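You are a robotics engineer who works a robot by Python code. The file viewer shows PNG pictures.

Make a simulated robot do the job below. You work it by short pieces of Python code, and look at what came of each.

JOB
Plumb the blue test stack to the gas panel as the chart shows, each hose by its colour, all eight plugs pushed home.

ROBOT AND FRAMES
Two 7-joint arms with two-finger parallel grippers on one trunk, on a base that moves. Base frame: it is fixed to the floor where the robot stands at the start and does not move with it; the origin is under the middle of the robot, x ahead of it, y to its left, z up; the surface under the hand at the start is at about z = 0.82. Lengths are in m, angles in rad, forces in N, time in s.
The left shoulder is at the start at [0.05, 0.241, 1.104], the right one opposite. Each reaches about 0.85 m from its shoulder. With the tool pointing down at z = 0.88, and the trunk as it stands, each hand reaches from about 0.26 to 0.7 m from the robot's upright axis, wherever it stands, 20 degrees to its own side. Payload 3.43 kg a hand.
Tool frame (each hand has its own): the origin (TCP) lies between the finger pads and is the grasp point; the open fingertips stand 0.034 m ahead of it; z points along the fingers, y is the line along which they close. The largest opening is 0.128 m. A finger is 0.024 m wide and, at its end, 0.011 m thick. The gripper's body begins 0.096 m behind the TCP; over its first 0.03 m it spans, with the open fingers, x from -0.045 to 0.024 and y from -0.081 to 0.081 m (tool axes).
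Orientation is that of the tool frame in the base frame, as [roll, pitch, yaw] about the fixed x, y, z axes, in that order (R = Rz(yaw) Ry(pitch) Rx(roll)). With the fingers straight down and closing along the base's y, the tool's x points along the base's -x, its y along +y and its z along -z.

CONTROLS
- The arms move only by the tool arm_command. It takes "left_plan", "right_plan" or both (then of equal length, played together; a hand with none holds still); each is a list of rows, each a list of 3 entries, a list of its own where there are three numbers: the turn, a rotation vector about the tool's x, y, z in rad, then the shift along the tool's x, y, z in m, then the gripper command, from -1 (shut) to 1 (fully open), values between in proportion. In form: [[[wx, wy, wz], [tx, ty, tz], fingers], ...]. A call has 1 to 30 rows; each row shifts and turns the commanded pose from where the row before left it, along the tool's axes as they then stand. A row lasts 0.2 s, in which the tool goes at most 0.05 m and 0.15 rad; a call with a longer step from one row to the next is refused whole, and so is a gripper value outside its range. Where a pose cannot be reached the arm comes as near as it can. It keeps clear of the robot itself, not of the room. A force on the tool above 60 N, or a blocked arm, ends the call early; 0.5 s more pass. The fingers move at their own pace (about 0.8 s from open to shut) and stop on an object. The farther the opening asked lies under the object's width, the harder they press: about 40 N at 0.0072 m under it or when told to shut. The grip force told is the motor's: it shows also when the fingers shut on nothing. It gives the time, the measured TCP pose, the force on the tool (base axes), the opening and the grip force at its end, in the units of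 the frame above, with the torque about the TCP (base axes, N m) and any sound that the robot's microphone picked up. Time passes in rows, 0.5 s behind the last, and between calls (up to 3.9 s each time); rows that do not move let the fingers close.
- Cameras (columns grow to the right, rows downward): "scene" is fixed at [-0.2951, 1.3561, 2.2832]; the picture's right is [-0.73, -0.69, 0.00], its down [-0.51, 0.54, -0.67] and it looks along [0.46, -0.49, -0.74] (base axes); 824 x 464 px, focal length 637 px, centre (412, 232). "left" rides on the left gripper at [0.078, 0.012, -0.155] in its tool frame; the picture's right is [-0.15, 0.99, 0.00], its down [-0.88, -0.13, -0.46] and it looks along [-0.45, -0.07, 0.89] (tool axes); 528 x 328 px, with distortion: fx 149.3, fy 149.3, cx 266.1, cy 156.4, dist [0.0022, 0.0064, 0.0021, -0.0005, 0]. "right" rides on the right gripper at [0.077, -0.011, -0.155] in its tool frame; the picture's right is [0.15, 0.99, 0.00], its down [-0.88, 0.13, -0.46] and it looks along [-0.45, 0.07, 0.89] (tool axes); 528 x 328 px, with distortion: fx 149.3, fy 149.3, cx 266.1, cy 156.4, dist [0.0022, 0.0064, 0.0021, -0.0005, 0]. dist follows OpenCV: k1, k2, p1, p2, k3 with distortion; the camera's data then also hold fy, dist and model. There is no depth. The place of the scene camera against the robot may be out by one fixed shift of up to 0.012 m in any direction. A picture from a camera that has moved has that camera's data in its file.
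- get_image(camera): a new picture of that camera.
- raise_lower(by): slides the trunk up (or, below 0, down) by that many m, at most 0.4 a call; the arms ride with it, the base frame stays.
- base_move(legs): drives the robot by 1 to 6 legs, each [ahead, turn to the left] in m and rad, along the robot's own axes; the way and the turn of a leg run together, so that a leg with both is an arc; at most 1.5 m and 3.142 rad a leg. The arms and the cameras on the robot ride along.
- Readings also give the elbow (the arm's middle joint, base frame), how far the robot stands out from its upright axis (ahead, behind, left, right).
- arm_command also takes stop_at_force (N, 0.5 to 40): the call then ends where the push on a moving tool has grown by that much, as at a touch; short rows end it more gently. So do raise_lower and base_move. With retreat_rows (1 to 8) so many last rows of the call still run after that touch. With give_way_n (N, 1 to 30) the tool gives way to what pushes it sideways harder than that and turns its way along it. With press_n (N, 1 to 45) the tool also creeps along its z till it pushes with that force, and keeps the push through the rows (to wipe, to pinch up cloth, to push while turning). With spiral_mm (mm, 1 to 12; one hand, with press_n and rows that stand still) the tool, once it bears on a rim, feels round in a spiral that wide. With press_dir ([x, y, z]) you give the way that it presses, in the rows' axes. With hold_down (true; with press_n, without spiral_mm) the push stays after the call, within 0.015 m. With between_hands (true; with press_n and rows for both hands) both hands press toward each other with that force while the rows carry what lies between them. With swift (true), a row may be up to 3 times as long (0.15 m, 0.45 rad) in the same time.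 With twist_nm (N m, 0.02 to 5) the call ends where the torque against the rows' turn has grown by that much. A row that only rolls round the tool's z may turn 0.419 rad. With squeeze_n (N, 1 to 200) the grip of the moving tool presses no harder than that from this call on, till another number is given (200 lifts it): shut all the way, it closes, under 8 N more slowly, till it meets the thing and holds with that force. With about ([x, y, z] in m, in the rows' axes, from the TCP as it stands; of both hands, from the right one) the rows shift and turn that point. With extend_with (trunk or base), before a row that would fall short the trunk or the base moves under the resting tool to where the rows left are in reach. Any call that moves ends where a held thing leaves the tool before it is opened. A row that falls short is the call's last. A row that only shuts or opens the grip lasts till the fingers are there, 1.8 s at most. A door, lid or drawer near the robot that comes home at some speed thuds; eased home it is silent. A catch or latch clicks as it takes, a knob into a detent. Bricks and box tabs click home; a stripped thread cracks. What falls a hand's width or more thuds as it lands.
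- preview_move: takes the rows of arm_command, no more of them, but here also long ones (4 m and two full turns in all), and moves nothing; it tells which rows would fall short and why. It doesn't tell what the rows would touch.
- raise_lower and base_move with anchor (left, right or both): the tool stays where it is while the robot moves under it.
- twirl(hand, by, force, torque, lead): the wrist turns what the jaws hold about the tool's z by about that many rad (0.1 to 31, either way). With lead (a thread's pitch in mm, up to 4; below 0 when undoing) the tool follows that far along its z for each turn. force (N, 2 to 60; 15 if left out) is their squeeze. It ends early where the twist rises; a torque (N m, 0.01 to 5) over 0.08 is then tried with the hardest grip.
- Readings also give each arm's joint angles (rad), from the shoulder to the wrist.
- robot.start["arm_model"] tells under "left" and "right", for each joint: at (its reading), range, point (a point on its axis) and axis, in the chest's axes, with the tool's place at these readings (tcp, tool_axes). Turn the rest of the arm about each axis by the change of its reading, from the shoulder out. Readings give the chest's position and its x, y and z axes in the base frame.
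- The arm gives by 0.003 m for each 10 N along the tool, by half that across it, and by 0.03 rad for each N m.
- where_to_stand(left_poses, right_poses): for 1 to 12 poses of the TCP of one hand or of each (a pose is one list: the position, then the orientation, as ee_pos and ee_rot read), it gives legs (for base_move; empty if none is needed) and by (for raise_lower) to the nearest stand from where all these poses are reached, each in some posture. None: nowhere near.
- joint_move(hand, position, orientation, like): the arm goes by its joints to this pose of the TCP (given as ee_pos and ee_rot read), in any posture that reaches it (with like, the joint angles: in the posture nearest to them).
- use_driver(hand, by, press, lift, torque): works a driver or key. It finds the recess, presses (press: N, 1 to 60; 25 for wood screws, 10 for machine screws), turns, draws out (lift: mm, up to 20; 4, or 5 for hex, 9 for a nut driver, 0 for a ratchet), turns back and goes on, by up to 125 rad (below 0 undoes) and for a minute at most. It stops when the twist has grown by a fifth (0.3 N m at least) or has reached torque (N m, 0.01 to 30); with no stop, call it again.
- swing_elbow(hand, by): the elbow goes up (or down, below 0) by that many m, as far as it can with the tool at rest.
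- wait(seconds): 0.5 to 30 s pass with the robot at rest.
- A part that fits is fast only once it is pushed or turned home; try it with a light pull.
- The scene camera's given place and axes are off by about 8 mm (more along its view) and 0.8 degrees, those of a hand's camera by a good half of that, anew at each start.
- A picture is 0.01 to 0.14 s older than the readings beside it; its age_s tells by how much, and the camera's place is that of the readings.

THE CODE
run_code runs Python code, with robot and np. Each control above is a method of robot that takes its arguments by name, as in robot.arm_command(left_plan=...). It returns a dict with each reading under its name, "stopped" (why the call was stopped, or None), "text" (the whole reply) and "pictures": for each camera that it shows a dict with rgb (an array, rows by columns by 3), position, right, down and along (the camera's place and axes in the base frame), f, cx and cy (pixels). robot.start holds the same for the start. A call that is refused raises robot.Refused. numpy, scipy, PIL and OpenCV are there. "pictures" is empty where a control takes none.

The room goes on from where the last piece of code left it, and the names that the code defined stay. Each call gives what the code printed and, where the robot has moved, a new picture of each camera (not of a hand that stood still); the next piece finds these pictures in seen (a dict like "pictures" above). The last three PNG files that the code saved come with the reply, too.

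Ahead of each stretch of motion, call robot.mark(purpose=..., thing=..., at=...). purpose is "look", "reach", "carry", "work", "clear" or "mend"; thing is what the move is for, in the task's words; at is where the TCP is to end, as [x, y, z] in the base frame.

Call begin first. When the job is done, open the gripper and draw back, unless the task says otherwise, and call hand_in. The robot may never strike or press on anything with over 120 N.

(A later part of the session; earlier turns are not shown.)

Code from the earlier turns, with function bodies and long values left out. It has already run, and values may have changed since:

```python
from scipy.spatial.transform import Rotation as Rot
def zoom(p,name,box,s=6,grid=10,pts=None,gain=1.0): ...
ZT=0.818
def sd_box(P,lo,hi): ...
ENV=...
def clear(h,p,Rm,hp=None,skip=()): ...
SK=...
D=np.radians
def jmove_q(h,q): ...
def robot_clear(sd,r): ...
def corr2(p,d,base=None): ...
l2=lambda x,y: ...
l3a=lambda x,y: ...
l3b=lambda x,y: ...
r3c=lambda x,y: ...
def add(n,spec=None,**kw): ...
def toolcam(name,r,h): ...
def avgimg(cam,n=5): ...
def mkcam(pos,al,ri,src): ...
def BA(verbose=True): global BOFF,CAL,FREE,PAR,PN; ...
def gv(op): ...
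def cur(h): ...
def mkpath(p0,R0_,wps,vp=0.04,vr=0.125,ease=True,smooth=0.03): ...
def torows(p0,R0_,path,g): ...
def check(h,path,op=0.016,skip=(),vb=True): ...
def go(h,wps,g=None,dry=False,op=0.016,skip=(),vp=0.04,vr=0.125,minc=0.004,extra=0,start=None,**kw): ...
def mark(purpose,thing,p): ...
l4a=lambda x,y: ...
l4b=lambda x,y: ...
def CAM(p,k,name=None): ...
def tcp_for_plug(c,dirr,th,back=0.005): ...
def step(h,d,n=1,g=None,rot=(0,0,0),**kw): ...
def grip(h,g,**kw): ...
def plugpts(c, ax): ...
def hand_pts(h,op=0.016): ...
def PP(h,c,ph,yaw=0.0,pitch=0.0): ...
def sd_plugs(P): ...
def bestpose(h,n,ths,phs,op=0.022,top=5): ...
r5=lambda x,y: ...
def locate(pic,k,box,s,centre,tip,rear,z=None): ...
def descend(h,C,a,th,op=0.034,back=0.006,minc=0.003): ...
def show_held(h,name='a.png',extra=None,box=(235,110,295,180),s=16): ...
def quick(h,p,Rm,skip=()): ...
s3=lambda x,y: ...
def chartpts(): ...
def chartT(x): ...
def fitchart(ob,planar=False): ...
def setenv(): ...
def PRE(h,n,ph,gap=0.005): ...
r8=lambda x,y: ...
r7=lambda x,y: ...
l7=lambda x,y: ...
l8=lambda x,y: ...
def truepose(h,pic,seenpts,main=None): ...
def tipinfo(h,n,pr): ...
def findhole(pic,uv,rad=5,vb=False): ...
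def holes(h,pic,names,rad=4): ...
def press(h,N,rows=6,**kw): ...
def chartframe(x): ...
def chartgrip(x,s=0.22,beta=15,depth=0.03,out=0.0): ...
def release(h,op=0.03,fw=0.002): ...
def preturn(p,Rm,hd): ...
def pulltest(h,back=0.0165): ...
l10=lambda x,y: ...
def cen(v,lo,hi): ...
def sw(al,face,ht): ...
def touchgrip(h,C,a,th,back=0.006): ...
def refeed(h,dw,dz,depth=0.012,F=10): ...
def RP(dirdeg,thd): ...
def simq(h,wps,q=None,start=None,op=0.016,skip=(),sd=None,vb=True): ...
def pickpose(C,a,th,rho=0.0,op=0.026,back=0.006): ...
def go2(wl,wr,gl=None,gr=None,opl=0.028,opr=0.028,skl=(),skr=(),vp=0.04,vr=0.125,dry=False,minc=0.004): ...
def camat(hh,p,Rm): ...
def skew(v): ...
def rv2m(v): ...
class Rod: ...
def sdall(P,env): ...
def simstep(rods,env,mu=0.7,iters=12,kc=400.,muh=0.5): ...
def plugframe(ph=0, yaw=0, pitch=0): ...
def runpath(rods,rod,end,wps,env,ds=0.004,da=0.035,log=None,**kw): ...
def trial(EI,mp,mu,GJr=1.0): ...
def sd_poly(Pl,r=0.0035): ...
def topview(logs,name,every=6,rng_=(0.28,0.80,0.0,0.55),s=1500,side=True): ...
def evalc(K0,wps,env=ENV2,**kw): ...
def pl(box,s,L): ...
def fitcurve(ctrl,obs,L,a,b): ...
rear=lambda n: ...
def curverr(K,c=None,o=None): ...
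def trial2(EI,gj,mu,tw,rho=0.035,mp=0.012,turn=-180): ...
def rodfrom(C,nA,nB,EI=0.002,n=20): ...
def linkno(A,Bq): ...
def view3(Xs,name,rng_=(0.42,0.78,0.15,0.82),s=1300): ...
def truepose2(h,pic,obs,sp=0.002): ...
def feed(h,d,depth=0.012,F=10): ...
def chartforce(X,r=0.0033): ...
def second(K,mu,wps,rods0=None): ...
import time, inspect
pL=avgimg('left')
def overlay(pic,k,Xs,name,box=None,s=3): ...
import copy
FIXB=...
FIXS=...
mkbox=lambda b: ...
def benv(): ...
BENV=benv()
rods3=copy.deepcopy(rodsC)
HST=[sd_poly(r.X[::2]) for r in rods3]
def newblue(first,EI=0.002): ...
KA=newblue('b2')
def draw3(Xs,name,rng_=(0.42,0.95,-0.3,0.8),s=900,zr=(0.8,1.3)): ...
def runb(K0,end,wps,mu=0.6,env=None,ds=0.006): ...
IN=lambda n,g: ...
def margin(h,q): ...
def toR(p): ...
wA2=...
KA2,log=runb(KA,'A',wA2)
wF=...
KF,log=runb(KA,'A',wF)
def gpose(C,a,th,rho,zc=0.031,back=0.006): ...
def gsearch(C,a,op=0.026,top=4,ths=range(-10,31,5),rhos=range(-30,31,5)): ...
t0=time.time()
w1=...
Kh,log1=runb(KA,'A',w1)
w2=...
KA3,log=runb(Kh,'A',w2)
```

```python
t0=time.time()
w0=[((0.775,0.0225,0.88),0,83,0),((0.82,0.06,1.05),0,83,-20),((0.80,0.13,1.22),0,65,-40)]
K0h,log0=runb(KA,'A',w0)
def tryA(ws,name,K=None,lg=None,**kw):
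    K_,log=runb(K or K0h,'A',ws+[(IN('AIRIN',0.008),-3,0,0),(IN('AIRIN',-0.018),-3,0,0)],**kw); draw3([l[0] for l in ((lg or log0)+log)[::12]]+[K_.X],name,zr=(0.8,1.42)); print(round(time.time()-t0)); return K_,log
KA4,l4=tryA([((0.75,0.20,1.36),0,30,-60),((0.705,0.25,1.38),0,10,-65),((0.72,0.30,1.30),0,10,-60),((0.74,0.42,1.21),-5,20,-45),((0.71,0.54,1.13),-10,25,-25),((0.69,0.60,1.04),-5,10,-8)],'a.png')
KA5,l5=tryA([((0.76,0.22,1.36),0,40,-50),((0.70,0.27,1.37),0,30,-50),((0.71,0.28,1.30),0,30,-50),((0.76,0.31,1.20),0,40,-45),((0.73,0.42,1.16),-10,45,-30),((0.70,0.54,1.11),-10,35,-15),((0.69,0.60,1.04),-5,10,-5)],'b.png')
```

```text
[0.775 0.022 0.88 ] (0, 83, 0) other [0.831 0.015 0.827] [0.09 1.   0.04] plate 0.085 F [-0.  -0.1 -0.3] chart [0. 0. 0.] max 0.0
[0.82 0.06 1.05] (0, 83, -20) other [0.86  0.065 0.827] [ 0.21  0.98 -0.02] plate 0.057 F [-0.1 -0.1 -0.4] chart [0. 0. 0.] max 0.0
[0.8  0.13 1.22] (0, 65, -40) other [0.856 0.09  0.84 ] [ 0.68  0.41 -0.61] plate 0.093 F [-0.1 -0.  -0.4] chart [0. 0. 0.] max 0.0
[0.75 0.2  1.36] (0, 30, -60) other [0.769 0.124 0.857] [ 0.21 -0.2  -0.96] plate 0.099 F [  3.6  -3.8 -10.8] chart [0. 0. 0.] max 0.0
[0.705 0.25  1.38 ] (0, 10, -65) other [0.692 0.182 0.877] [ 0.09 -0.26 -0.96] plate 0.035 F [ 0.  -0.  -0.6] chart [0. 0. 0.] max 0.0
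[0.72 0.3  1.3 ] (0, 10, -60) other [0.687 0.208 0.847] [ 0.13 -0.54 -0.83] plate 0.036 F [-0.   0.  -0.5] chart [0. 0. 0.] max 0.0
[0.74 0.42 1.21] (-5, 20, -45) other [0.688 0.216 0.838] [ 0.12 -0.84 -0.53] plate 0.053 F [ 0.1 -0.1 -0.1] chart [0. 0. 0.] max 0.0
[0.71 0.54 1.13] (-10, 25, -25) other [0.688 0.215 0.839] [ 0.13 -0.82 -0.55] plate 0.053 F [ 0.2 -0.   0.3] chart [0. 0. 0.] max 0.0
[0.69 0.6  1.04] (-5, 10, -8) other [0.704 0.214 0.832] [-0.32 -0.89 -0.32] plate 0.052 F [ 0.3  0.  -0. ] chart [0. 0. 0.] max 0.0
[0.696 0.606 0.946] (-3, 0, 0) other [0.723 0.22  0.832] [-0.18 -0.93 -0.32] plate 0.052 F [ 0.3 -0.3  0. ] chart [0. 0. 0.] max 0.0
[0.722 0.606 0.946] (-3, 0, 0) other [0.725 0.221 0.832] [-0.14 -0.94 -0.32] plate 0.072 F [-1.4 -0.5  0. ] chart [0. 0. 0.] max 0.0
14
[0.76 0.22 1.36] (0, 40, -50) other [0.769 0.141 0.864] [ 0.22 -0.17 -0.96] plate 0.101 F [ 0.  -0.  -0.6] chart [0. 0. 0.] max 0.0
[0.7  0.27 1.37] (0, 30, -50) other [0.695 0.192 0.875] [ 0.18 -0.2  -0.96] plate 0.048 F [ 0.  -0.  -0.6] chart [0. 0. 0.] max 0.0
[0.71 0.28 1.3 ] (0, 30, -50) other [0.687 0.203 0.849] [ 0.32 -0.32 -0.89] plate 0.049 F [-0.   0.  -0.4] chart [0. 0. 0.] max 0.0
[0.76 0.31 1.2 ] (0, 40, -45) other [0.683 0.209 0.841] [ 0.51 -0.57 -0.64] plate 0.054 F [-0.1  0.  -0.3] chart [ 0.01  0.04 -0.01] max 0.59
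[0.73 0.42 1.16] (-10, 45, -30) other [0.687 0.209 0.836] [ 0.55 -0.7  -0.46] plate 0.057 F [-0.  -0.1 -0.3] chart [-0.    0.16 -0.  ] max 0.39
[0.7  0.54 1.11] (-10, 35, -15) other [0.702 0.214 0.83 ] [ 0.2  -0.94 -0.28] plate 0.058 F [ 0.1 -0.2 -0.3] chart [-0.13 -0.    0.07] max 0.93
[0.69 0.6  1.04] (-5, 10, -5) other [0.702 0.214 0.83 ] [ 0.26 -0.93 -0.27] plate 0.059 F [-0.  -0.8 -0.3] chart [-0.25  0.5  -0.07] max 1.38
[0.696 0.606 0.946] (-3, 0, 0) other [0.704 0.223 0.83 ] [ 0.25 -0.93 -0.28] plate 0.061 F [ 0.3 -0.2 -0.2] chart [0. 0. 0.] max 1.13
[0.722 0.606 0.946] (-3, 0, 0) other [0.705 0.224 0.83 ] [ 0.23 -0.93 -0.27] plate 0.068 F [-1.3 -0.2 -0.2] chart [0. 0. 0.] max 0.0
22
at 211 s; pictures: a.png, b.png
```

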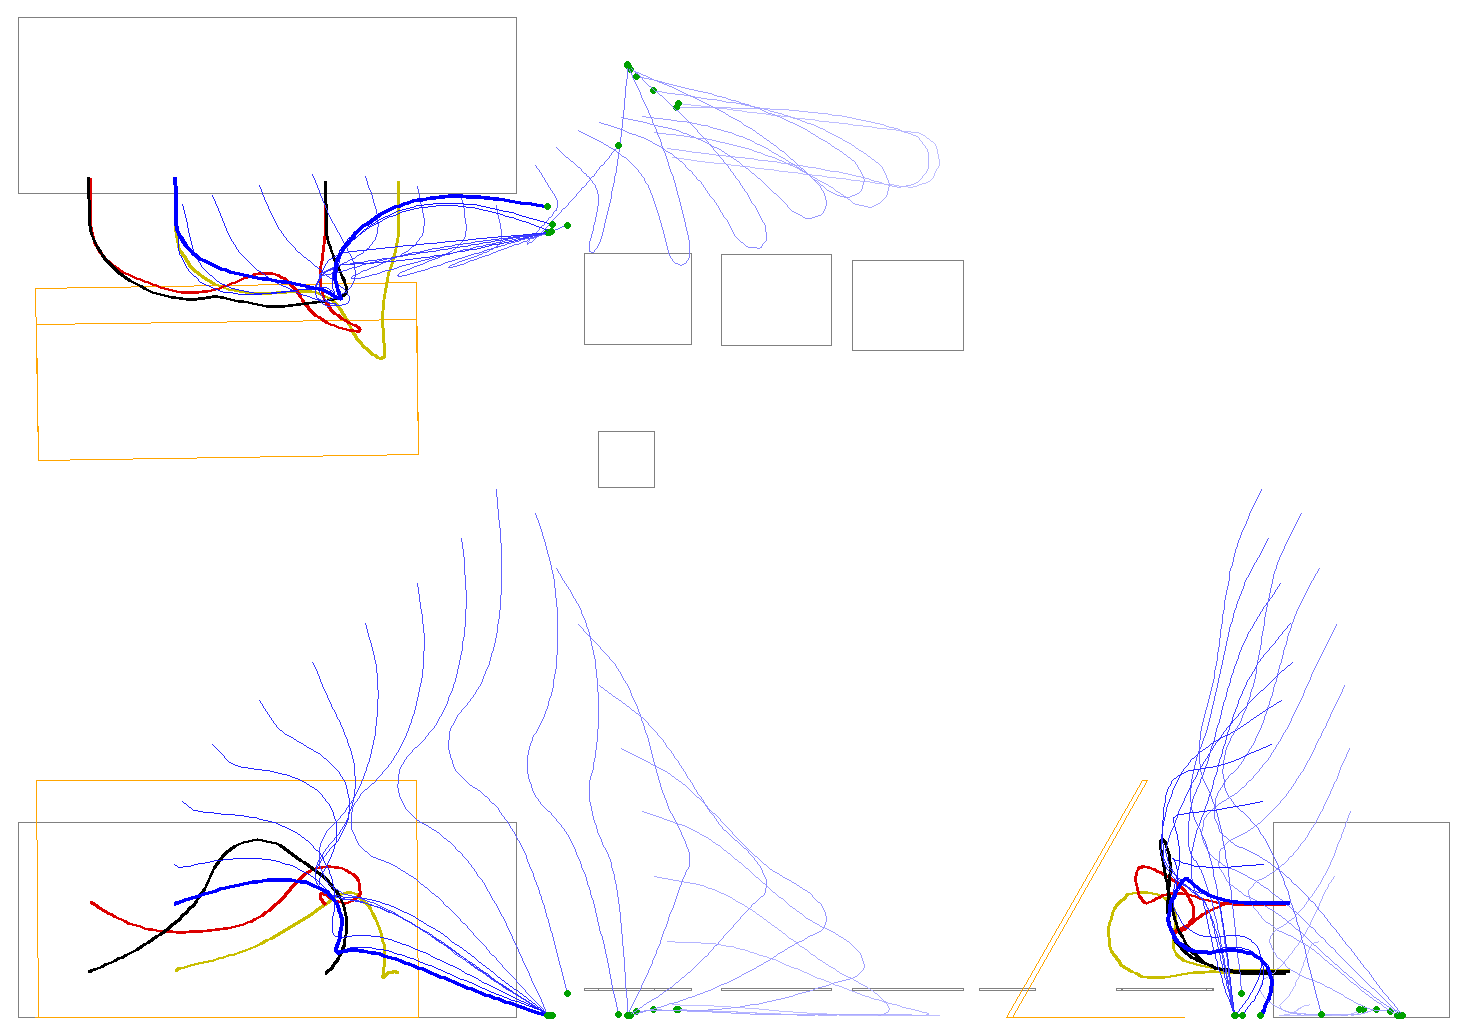

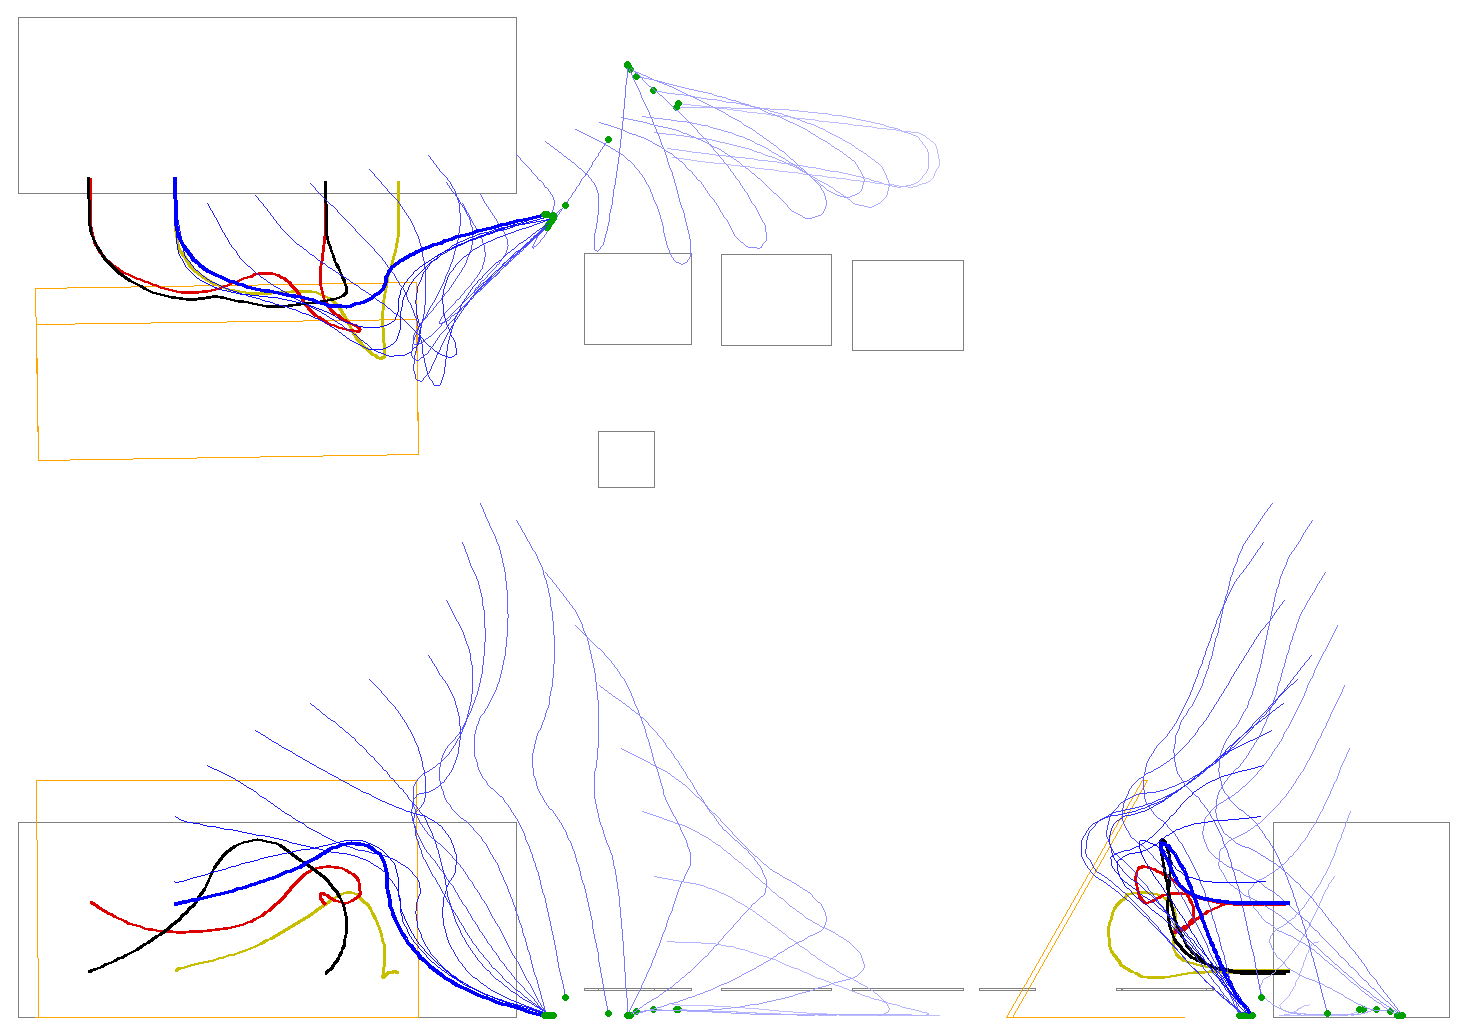

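```python
p,Rm=cur('left')
mark('work','black hose plug in stack AIR OUT',p+[-0.0015,0,0])
r=step('left',(-0.0015,0,0),2); print(np.round((cur('left')[0]-p)*1000,1))
zoom(avgimg('left'),'a.png',(235,110,295,180),12,gain=1.3)
```

```text
| left joints allow a turn about the tool's z of: [2.793, -3.316]
t 211.0 stand [ 0.1257  0.3843 -0.071   1.1912]
left p [0.7094 0.7214 0.893 ] F [4.8 0.7 0.1] M [-0.   -0.07  0.15] w 0.0139 g 39.4 q [ 1.14  1.14 -1.44  1.11  2.52 -1.01 -0.26] el [0.347 0.884 1.133]
[-0.1 -0.1 -0.1]
at 211 s; pictures: scene, a.png
```

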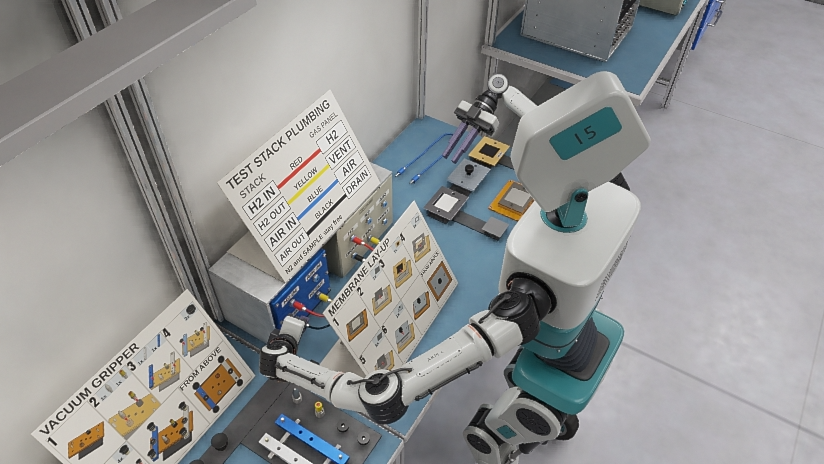

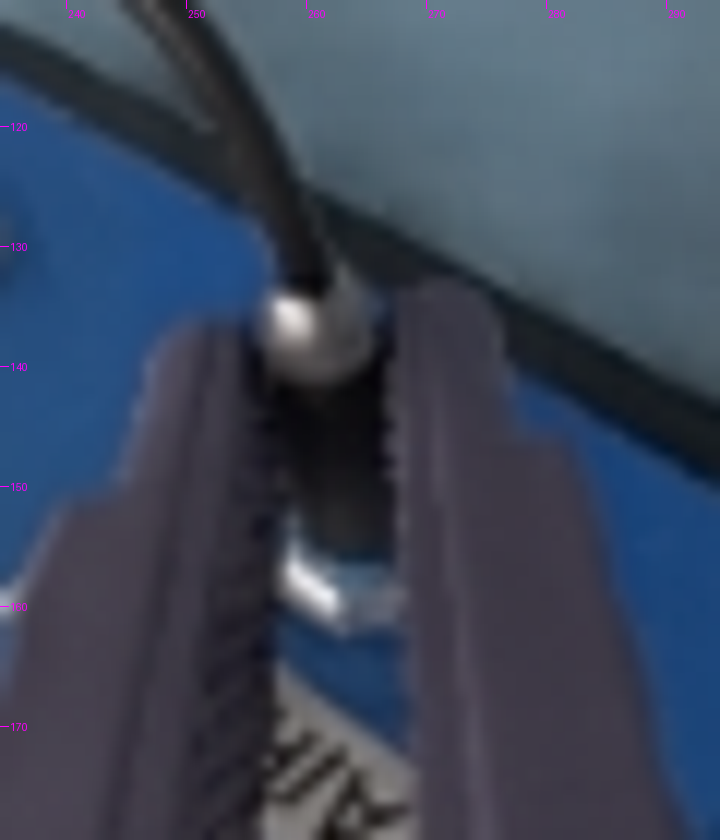

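```python
p,Rm=cur('left'); z=Rm[:,2]
wl=[(p-z*0.06,Rm),(p-z*0.12+[-0.01,0,0.03],Rm),(np.array([0.63,0.84,1.06]),Rm)]
simq('left',wl,op=0.024,skip=[('fing','house'),('fing','socks'),('fing','plugs'),('fing','hoses')])
hp=hand_pts('left',0.024)
for b in (0,0.01,0.02,0.04,0.06): print(b,[(round(c[0],4),)+c[1:] for c in clear('left',p-z*b,Rm,hp)[:4]])
print(min(ENV['plugs'](hp['fing']@Rm.T+p-z*b)[np.linalg.norm((hp['fing']@Rm.T+p-z*b-SK['H2IN'])[:,1:],axis=1)<0.06].min() for b in (0,0.02,0.04)))
```

```text
[0.69  0.765 0.93 ] hand (0.033, 'body', 'vparts') arm (0.109, 'chart') err 0.0 q [ 1.18  1.24 -1.43  1.12  2.52 -1.13 -0.26] el [0.32 0.9  1.15]
[0.66  0.808 0.996] hand (0.056, 'body', 'chart') arm (0.144, 'chart') err 0.0 q [ 1.29  1.38 -1.39  1.16  2.48 -1.28 -0.19] el [0.29 0.92 1.17]
[0.63 0.84 1.06] hand (0.058, 'fing', 'chart') arm (0.207, 'chart') err 0.0 q [ 1.4   1.47 -1.33  1.17  2.43 -1.45 -0.11] el [0.27 0.92 1.19]
0 [(0.0, 'fing', 'plugs'), (0.0032, 'fing', 'socks'), (0.0044, 'fing', 'hoses'), (0.0102, 'fing', 'house')]
0.01 [(0.0003, 'fing', 'plugs'), (0.0055, 'fing', 'hoses'), (0.0066, 'fing', 'socks'), (0.0135, 'fing', 'house')]
0.02 [(0.0068, 'fing', 'plugs'), (0.0121, 'fing', 'hoses'), (0.013, 'fing', 'socks'), (0.0167, 'fing', 'house')]
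0.04 [(0.0214, 'fing', 'plugs'), (0.0229, 'fing', 'socks'), (0.0233, 'fing', 'house'), (0.0287, 'fing', 'hoses')]
0.06 [(0.0217, 'fing', 'plugs'), (0.0255, 'fing', 'house'), (0.0274, 'fing', 'socks'), (0.0292, 'fing', 'hoses')]
0.009414332678396729
at 211 s; pictures: none, as the robot has not moved
```

```python
mark('clear','black hose plug in stack AIR OUT',wl[-1][0])
r=release('left',0.024,0.003)
p,Rm=cur('left'); z=Rm[:,2]
wl=[(p-z*0.06,Rm),(p-z*0.12+[-0.01,0,0.03],Rm),(np.array([0.63,0.84,1.06]),Rm)]
r=go('left',wl,op=0.024,skip=[('fing','house'),('fing','socks'),('fing','plugs'),('fing','hoses')],vp=0.035)
pL2=avgimg('left'); pS=avgimg('scene')
zoom(pL2,'a.png',(130,20,330,190),7,gain=1.3); zoom(pS,'b.png',(250,180,430,370),7,gain=1.3)
```

```text
| left joints allow a turn about the tool's z of: [2.793, -3.316]
t 212.8 stand [ 0.1252  0.3844 -0.071   1.1912]
left p [0.707  0.7222 0.8929] F [0.6 0.5 0. ] M [0.01 0.03 0.  ] w 0.024 g 0.1 q [ 1.13  1.14 -1.44  1.12  2.51 -1.01 -0.26] el [0.344 0.883 1.131]
n 8 hand (0.0278, 'body', 'vparts', 0) arm (0.101, 'chart', 0) ikerr 0.0 q [ 1.4   1.46 -1.32  1.17  2.43 -1.45 -0.11] el [0.27 0.92 1.19]
| left joints allow a turn about the tool's z of: [2.793, -3.142]
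t 215.4 stand [ 0.1252  0.3844 -0.071   1.1912]
left p [0.6317 0.8403 1.0587] F [0.3 0.9 0.3] M [-0.04 -0.02  0.01] w 0.024 g 0.1 q [ 1.33  1.45 -1.25  1.14  2.41 -1.47 -0.11] el [0.269 0.925 1.185]
err [ 1.7  0.3 -1.3] mm [-0.22  0.42 -0.25] deg
at 215 s; pictures: scene, left, a.png, b.png
```

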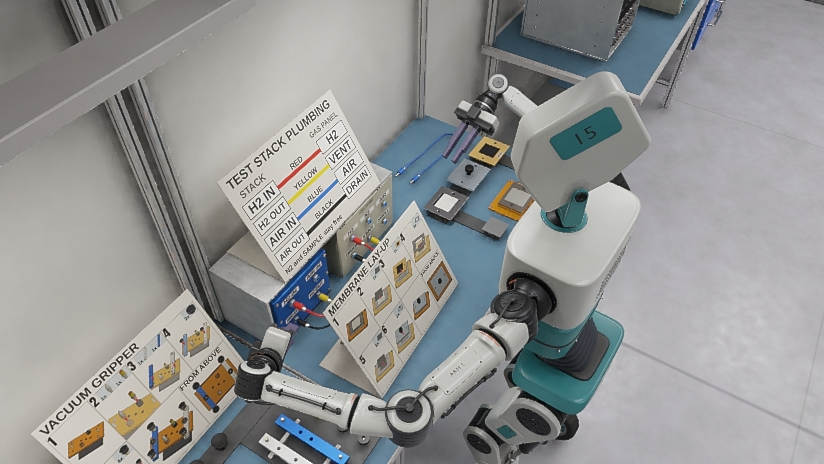

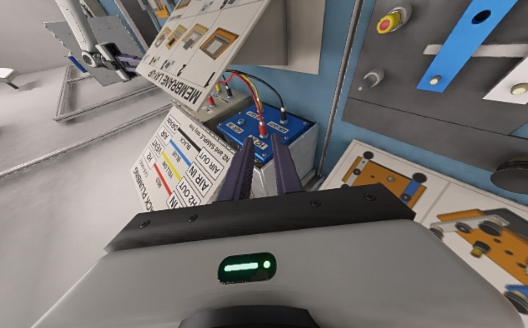

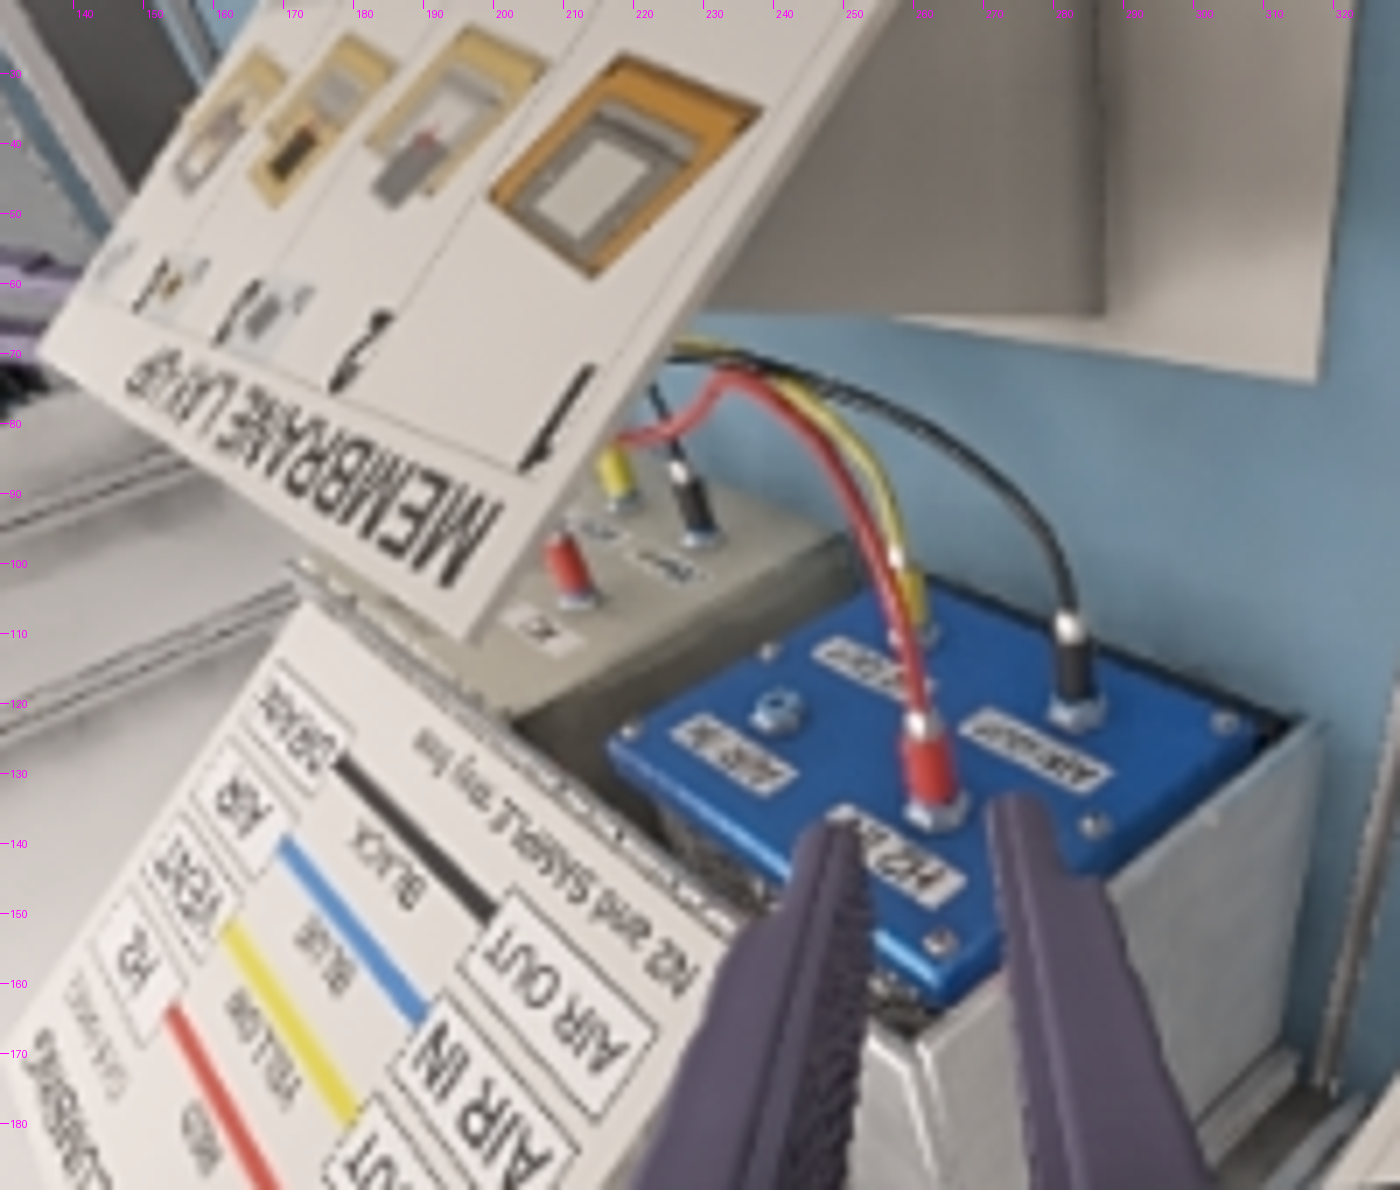

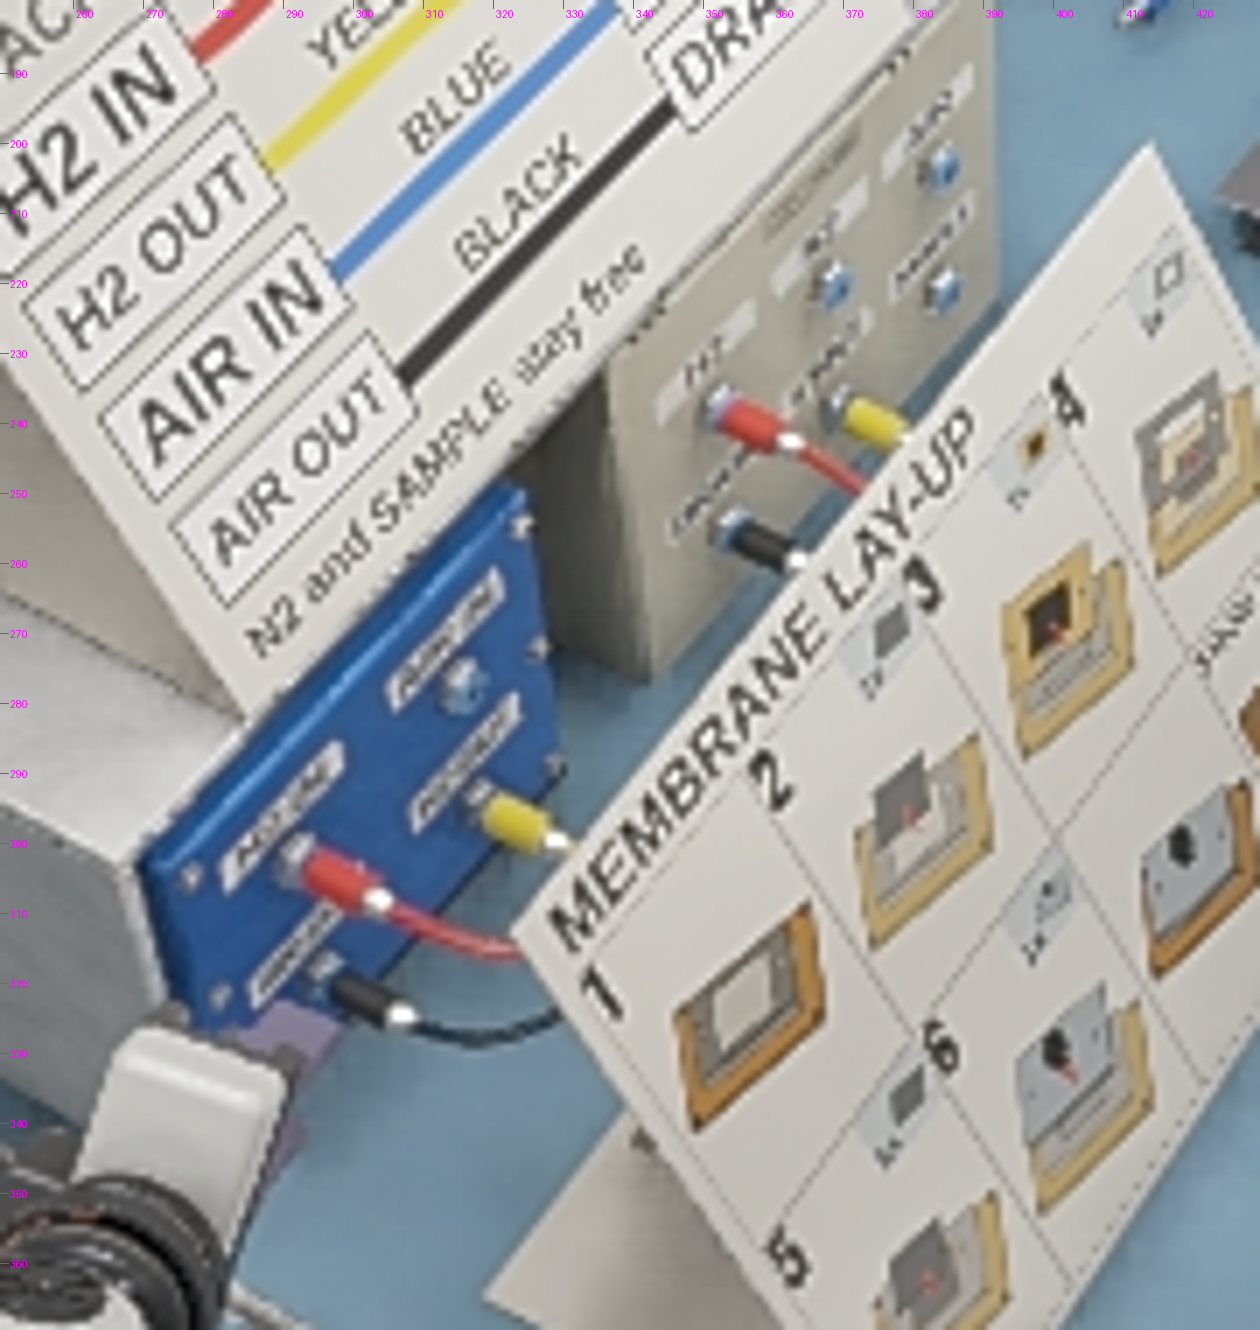

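```python
BLK=np.array([[0.693,0.438,0.869],[0.66,0.44,0.871],[0.62,0.44,0.89],[0.597,0.44,0.93],[0.585,0.44,0.97],[0.582,0.445,1.0],[0.59,0.46,1.02],[0.605,0.49,1.018],[0.615,0.52,0.99],[0.615,0.555,0.955],[0.615,0.60,0.925],[0.622,0.645,0.895],[0.645,0.685,0.877],[0.67,0.70,0.871],[0.698,0.7014,0.8705]])
print(np.linalg.norm(np.diff(BLK,axis=0),axis=1).sum())
from scipy.interpolate import splprep,splev
Bs=np.array(splev(np.linspace(0,1,110),splprep(BLK.T,s=0)[0])).T
overlay(pL,'L',[rods3[0].X,rods3[1].X,Bs],'a.png',(30,10,330,220),4)
overlay(pL2,'L',[rods3[0].X,rods3[1].X,Bs],'b.png',(190,40,310,150),8)
HST2=[HST[0],HST[1],sd_poly(Bs[::2])]
def summ(K0,ws,env,mu=0.6):
    K=copy.deepcopy(K0); log=[]; runpath([K],K,'A',ws,env,log=log,ds=0.007,da=0.055,mu=mu,iters=10)
    dp=min(min(sd_box(l[0],*b).min() for b in FIXB) for l in log); dc=min(ENV['chart'](l[0]).min() for l in log); cf=max(np.linalg.norm(chartforce(l[0])) for l in log)
    print('  b1',np.round(K.X[-3],3),np.round(K.R[-1][:,0],2),'mid',np.round(K.X[len(K.X)//2],3),'plate',round(dp,3),'board',round(dc,3),'cf',round(cf,2)); return K,log
END=[(IN('AIRIN',0.008),-3,0,0),(IN('AIRIN',-0.018),-3,0,0)]
K0s={}
for EI in (0.0017,0.0022): K0s[EI]=summ(newblue('b2',EI),w0,BENV)[0]
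```

```text
0.5634028217303932
  b1 [0.851 0.077 0.839] [ 0.76  0.34 -0.56] mid [0.65  0.028 1.015] plate 0.051 board 0.3 cf 0.0
  b1 [0.853 0.088 0.842] [ 0.64  0.42 -0.65] mid [0.661 0.008 1.017] plate 0.057 board 0.312 cf 0.0
at 215 s; pictures: a.png, b.png
```

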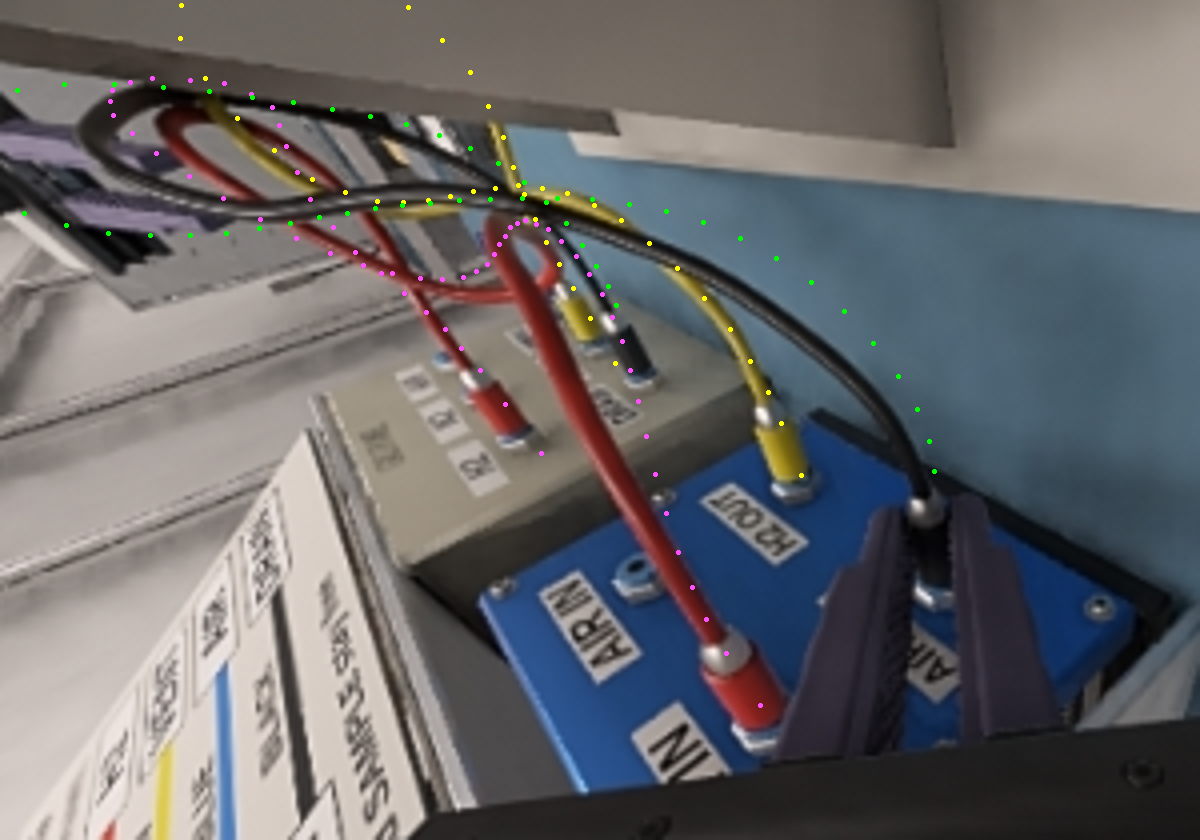

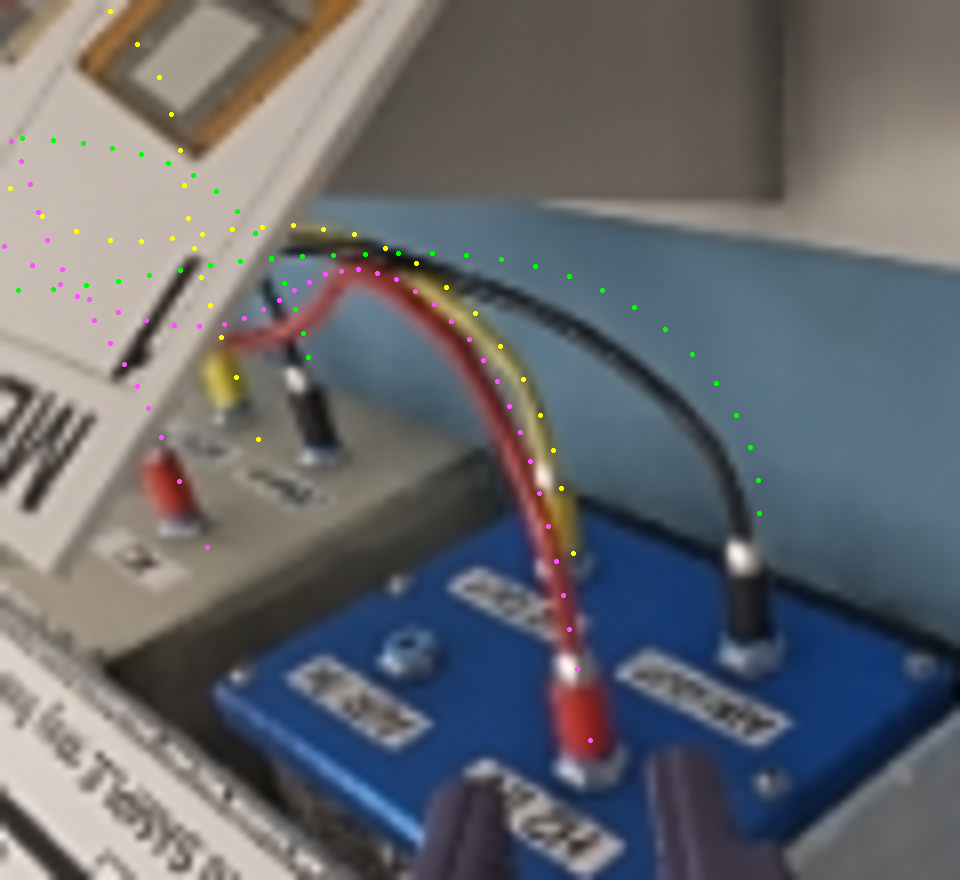

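```python
t0=time.time()
CAND={
'P1':[((0.75,0.21,1.36),0,30,-55),((0.675,0.27,1.385),0,0,-60),((0.69,0.32,1.31),0,0,-60),((0.75,0.43,1.22),-5,10,-45),((0.72,0.55,1.15),-15,20,-20),((0.69,0.60,1.04),-10,10,-5)],
'P2':[((0.75,0.21,1.36),0,40,-50),((0.69,0.28,1.38),0,20,-50),((0.71,0.34,1.31),-5,20,-45),((0.75,0.46,1.24),-20,30,-25),((0.72,0.57,1.16),-25,25,-5),((0.69,0.605,1.04),-10,10,0)],
}
RES={}
for n,ws in CAND.items():
    print(n)
    for EI,H_,mu in ((0.0017,HST,0.5),(0.0022,HST2,0.7)):
        RES[n,EI]=summ(K0s[EI],ws+END,BENV+H_,mu)
print(time.time()-t0)
draw3([l[0] for l in RES['P1',0.0022][1][::10]]+[RES['P1',0.0022][0].X],'a.png',zr=(0.8,1.42))
draw3([l[0] for l in RES['P2',0.0022][1][::10]]+[RES['P2',0.0022][0].X],'b.png',zr=(0.8,1.42))
```

```text
P1
  b1 [0.645 0.273 0.841] [-0.17 -0.78 -0.61] mid [0.677 0.499 0.944] plate 0.035 board 0.025 cf 0.0
  b1 [0.664 0.292 0.846] [-0.01 -0.63 -0.77] mid [0.625 0.488 0.941] plate 0.023 board 0.018 cf 0.0
P2
  b1 [0.677 0.288 0.842] [ 0.16 -0.74 -0.65] mid [0.637 0.501 0.935] plate 0.045 board 0.003 cf 0.0
  b1 [0.657 0.257 0.838] [ 0.59 -0.59 -0.55] mid [0.582 0.4   1.047] plate 0.04 board -0.002 cf 8.54
32.94911193847656
at 215 s; pictures: a.png, b.png
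```

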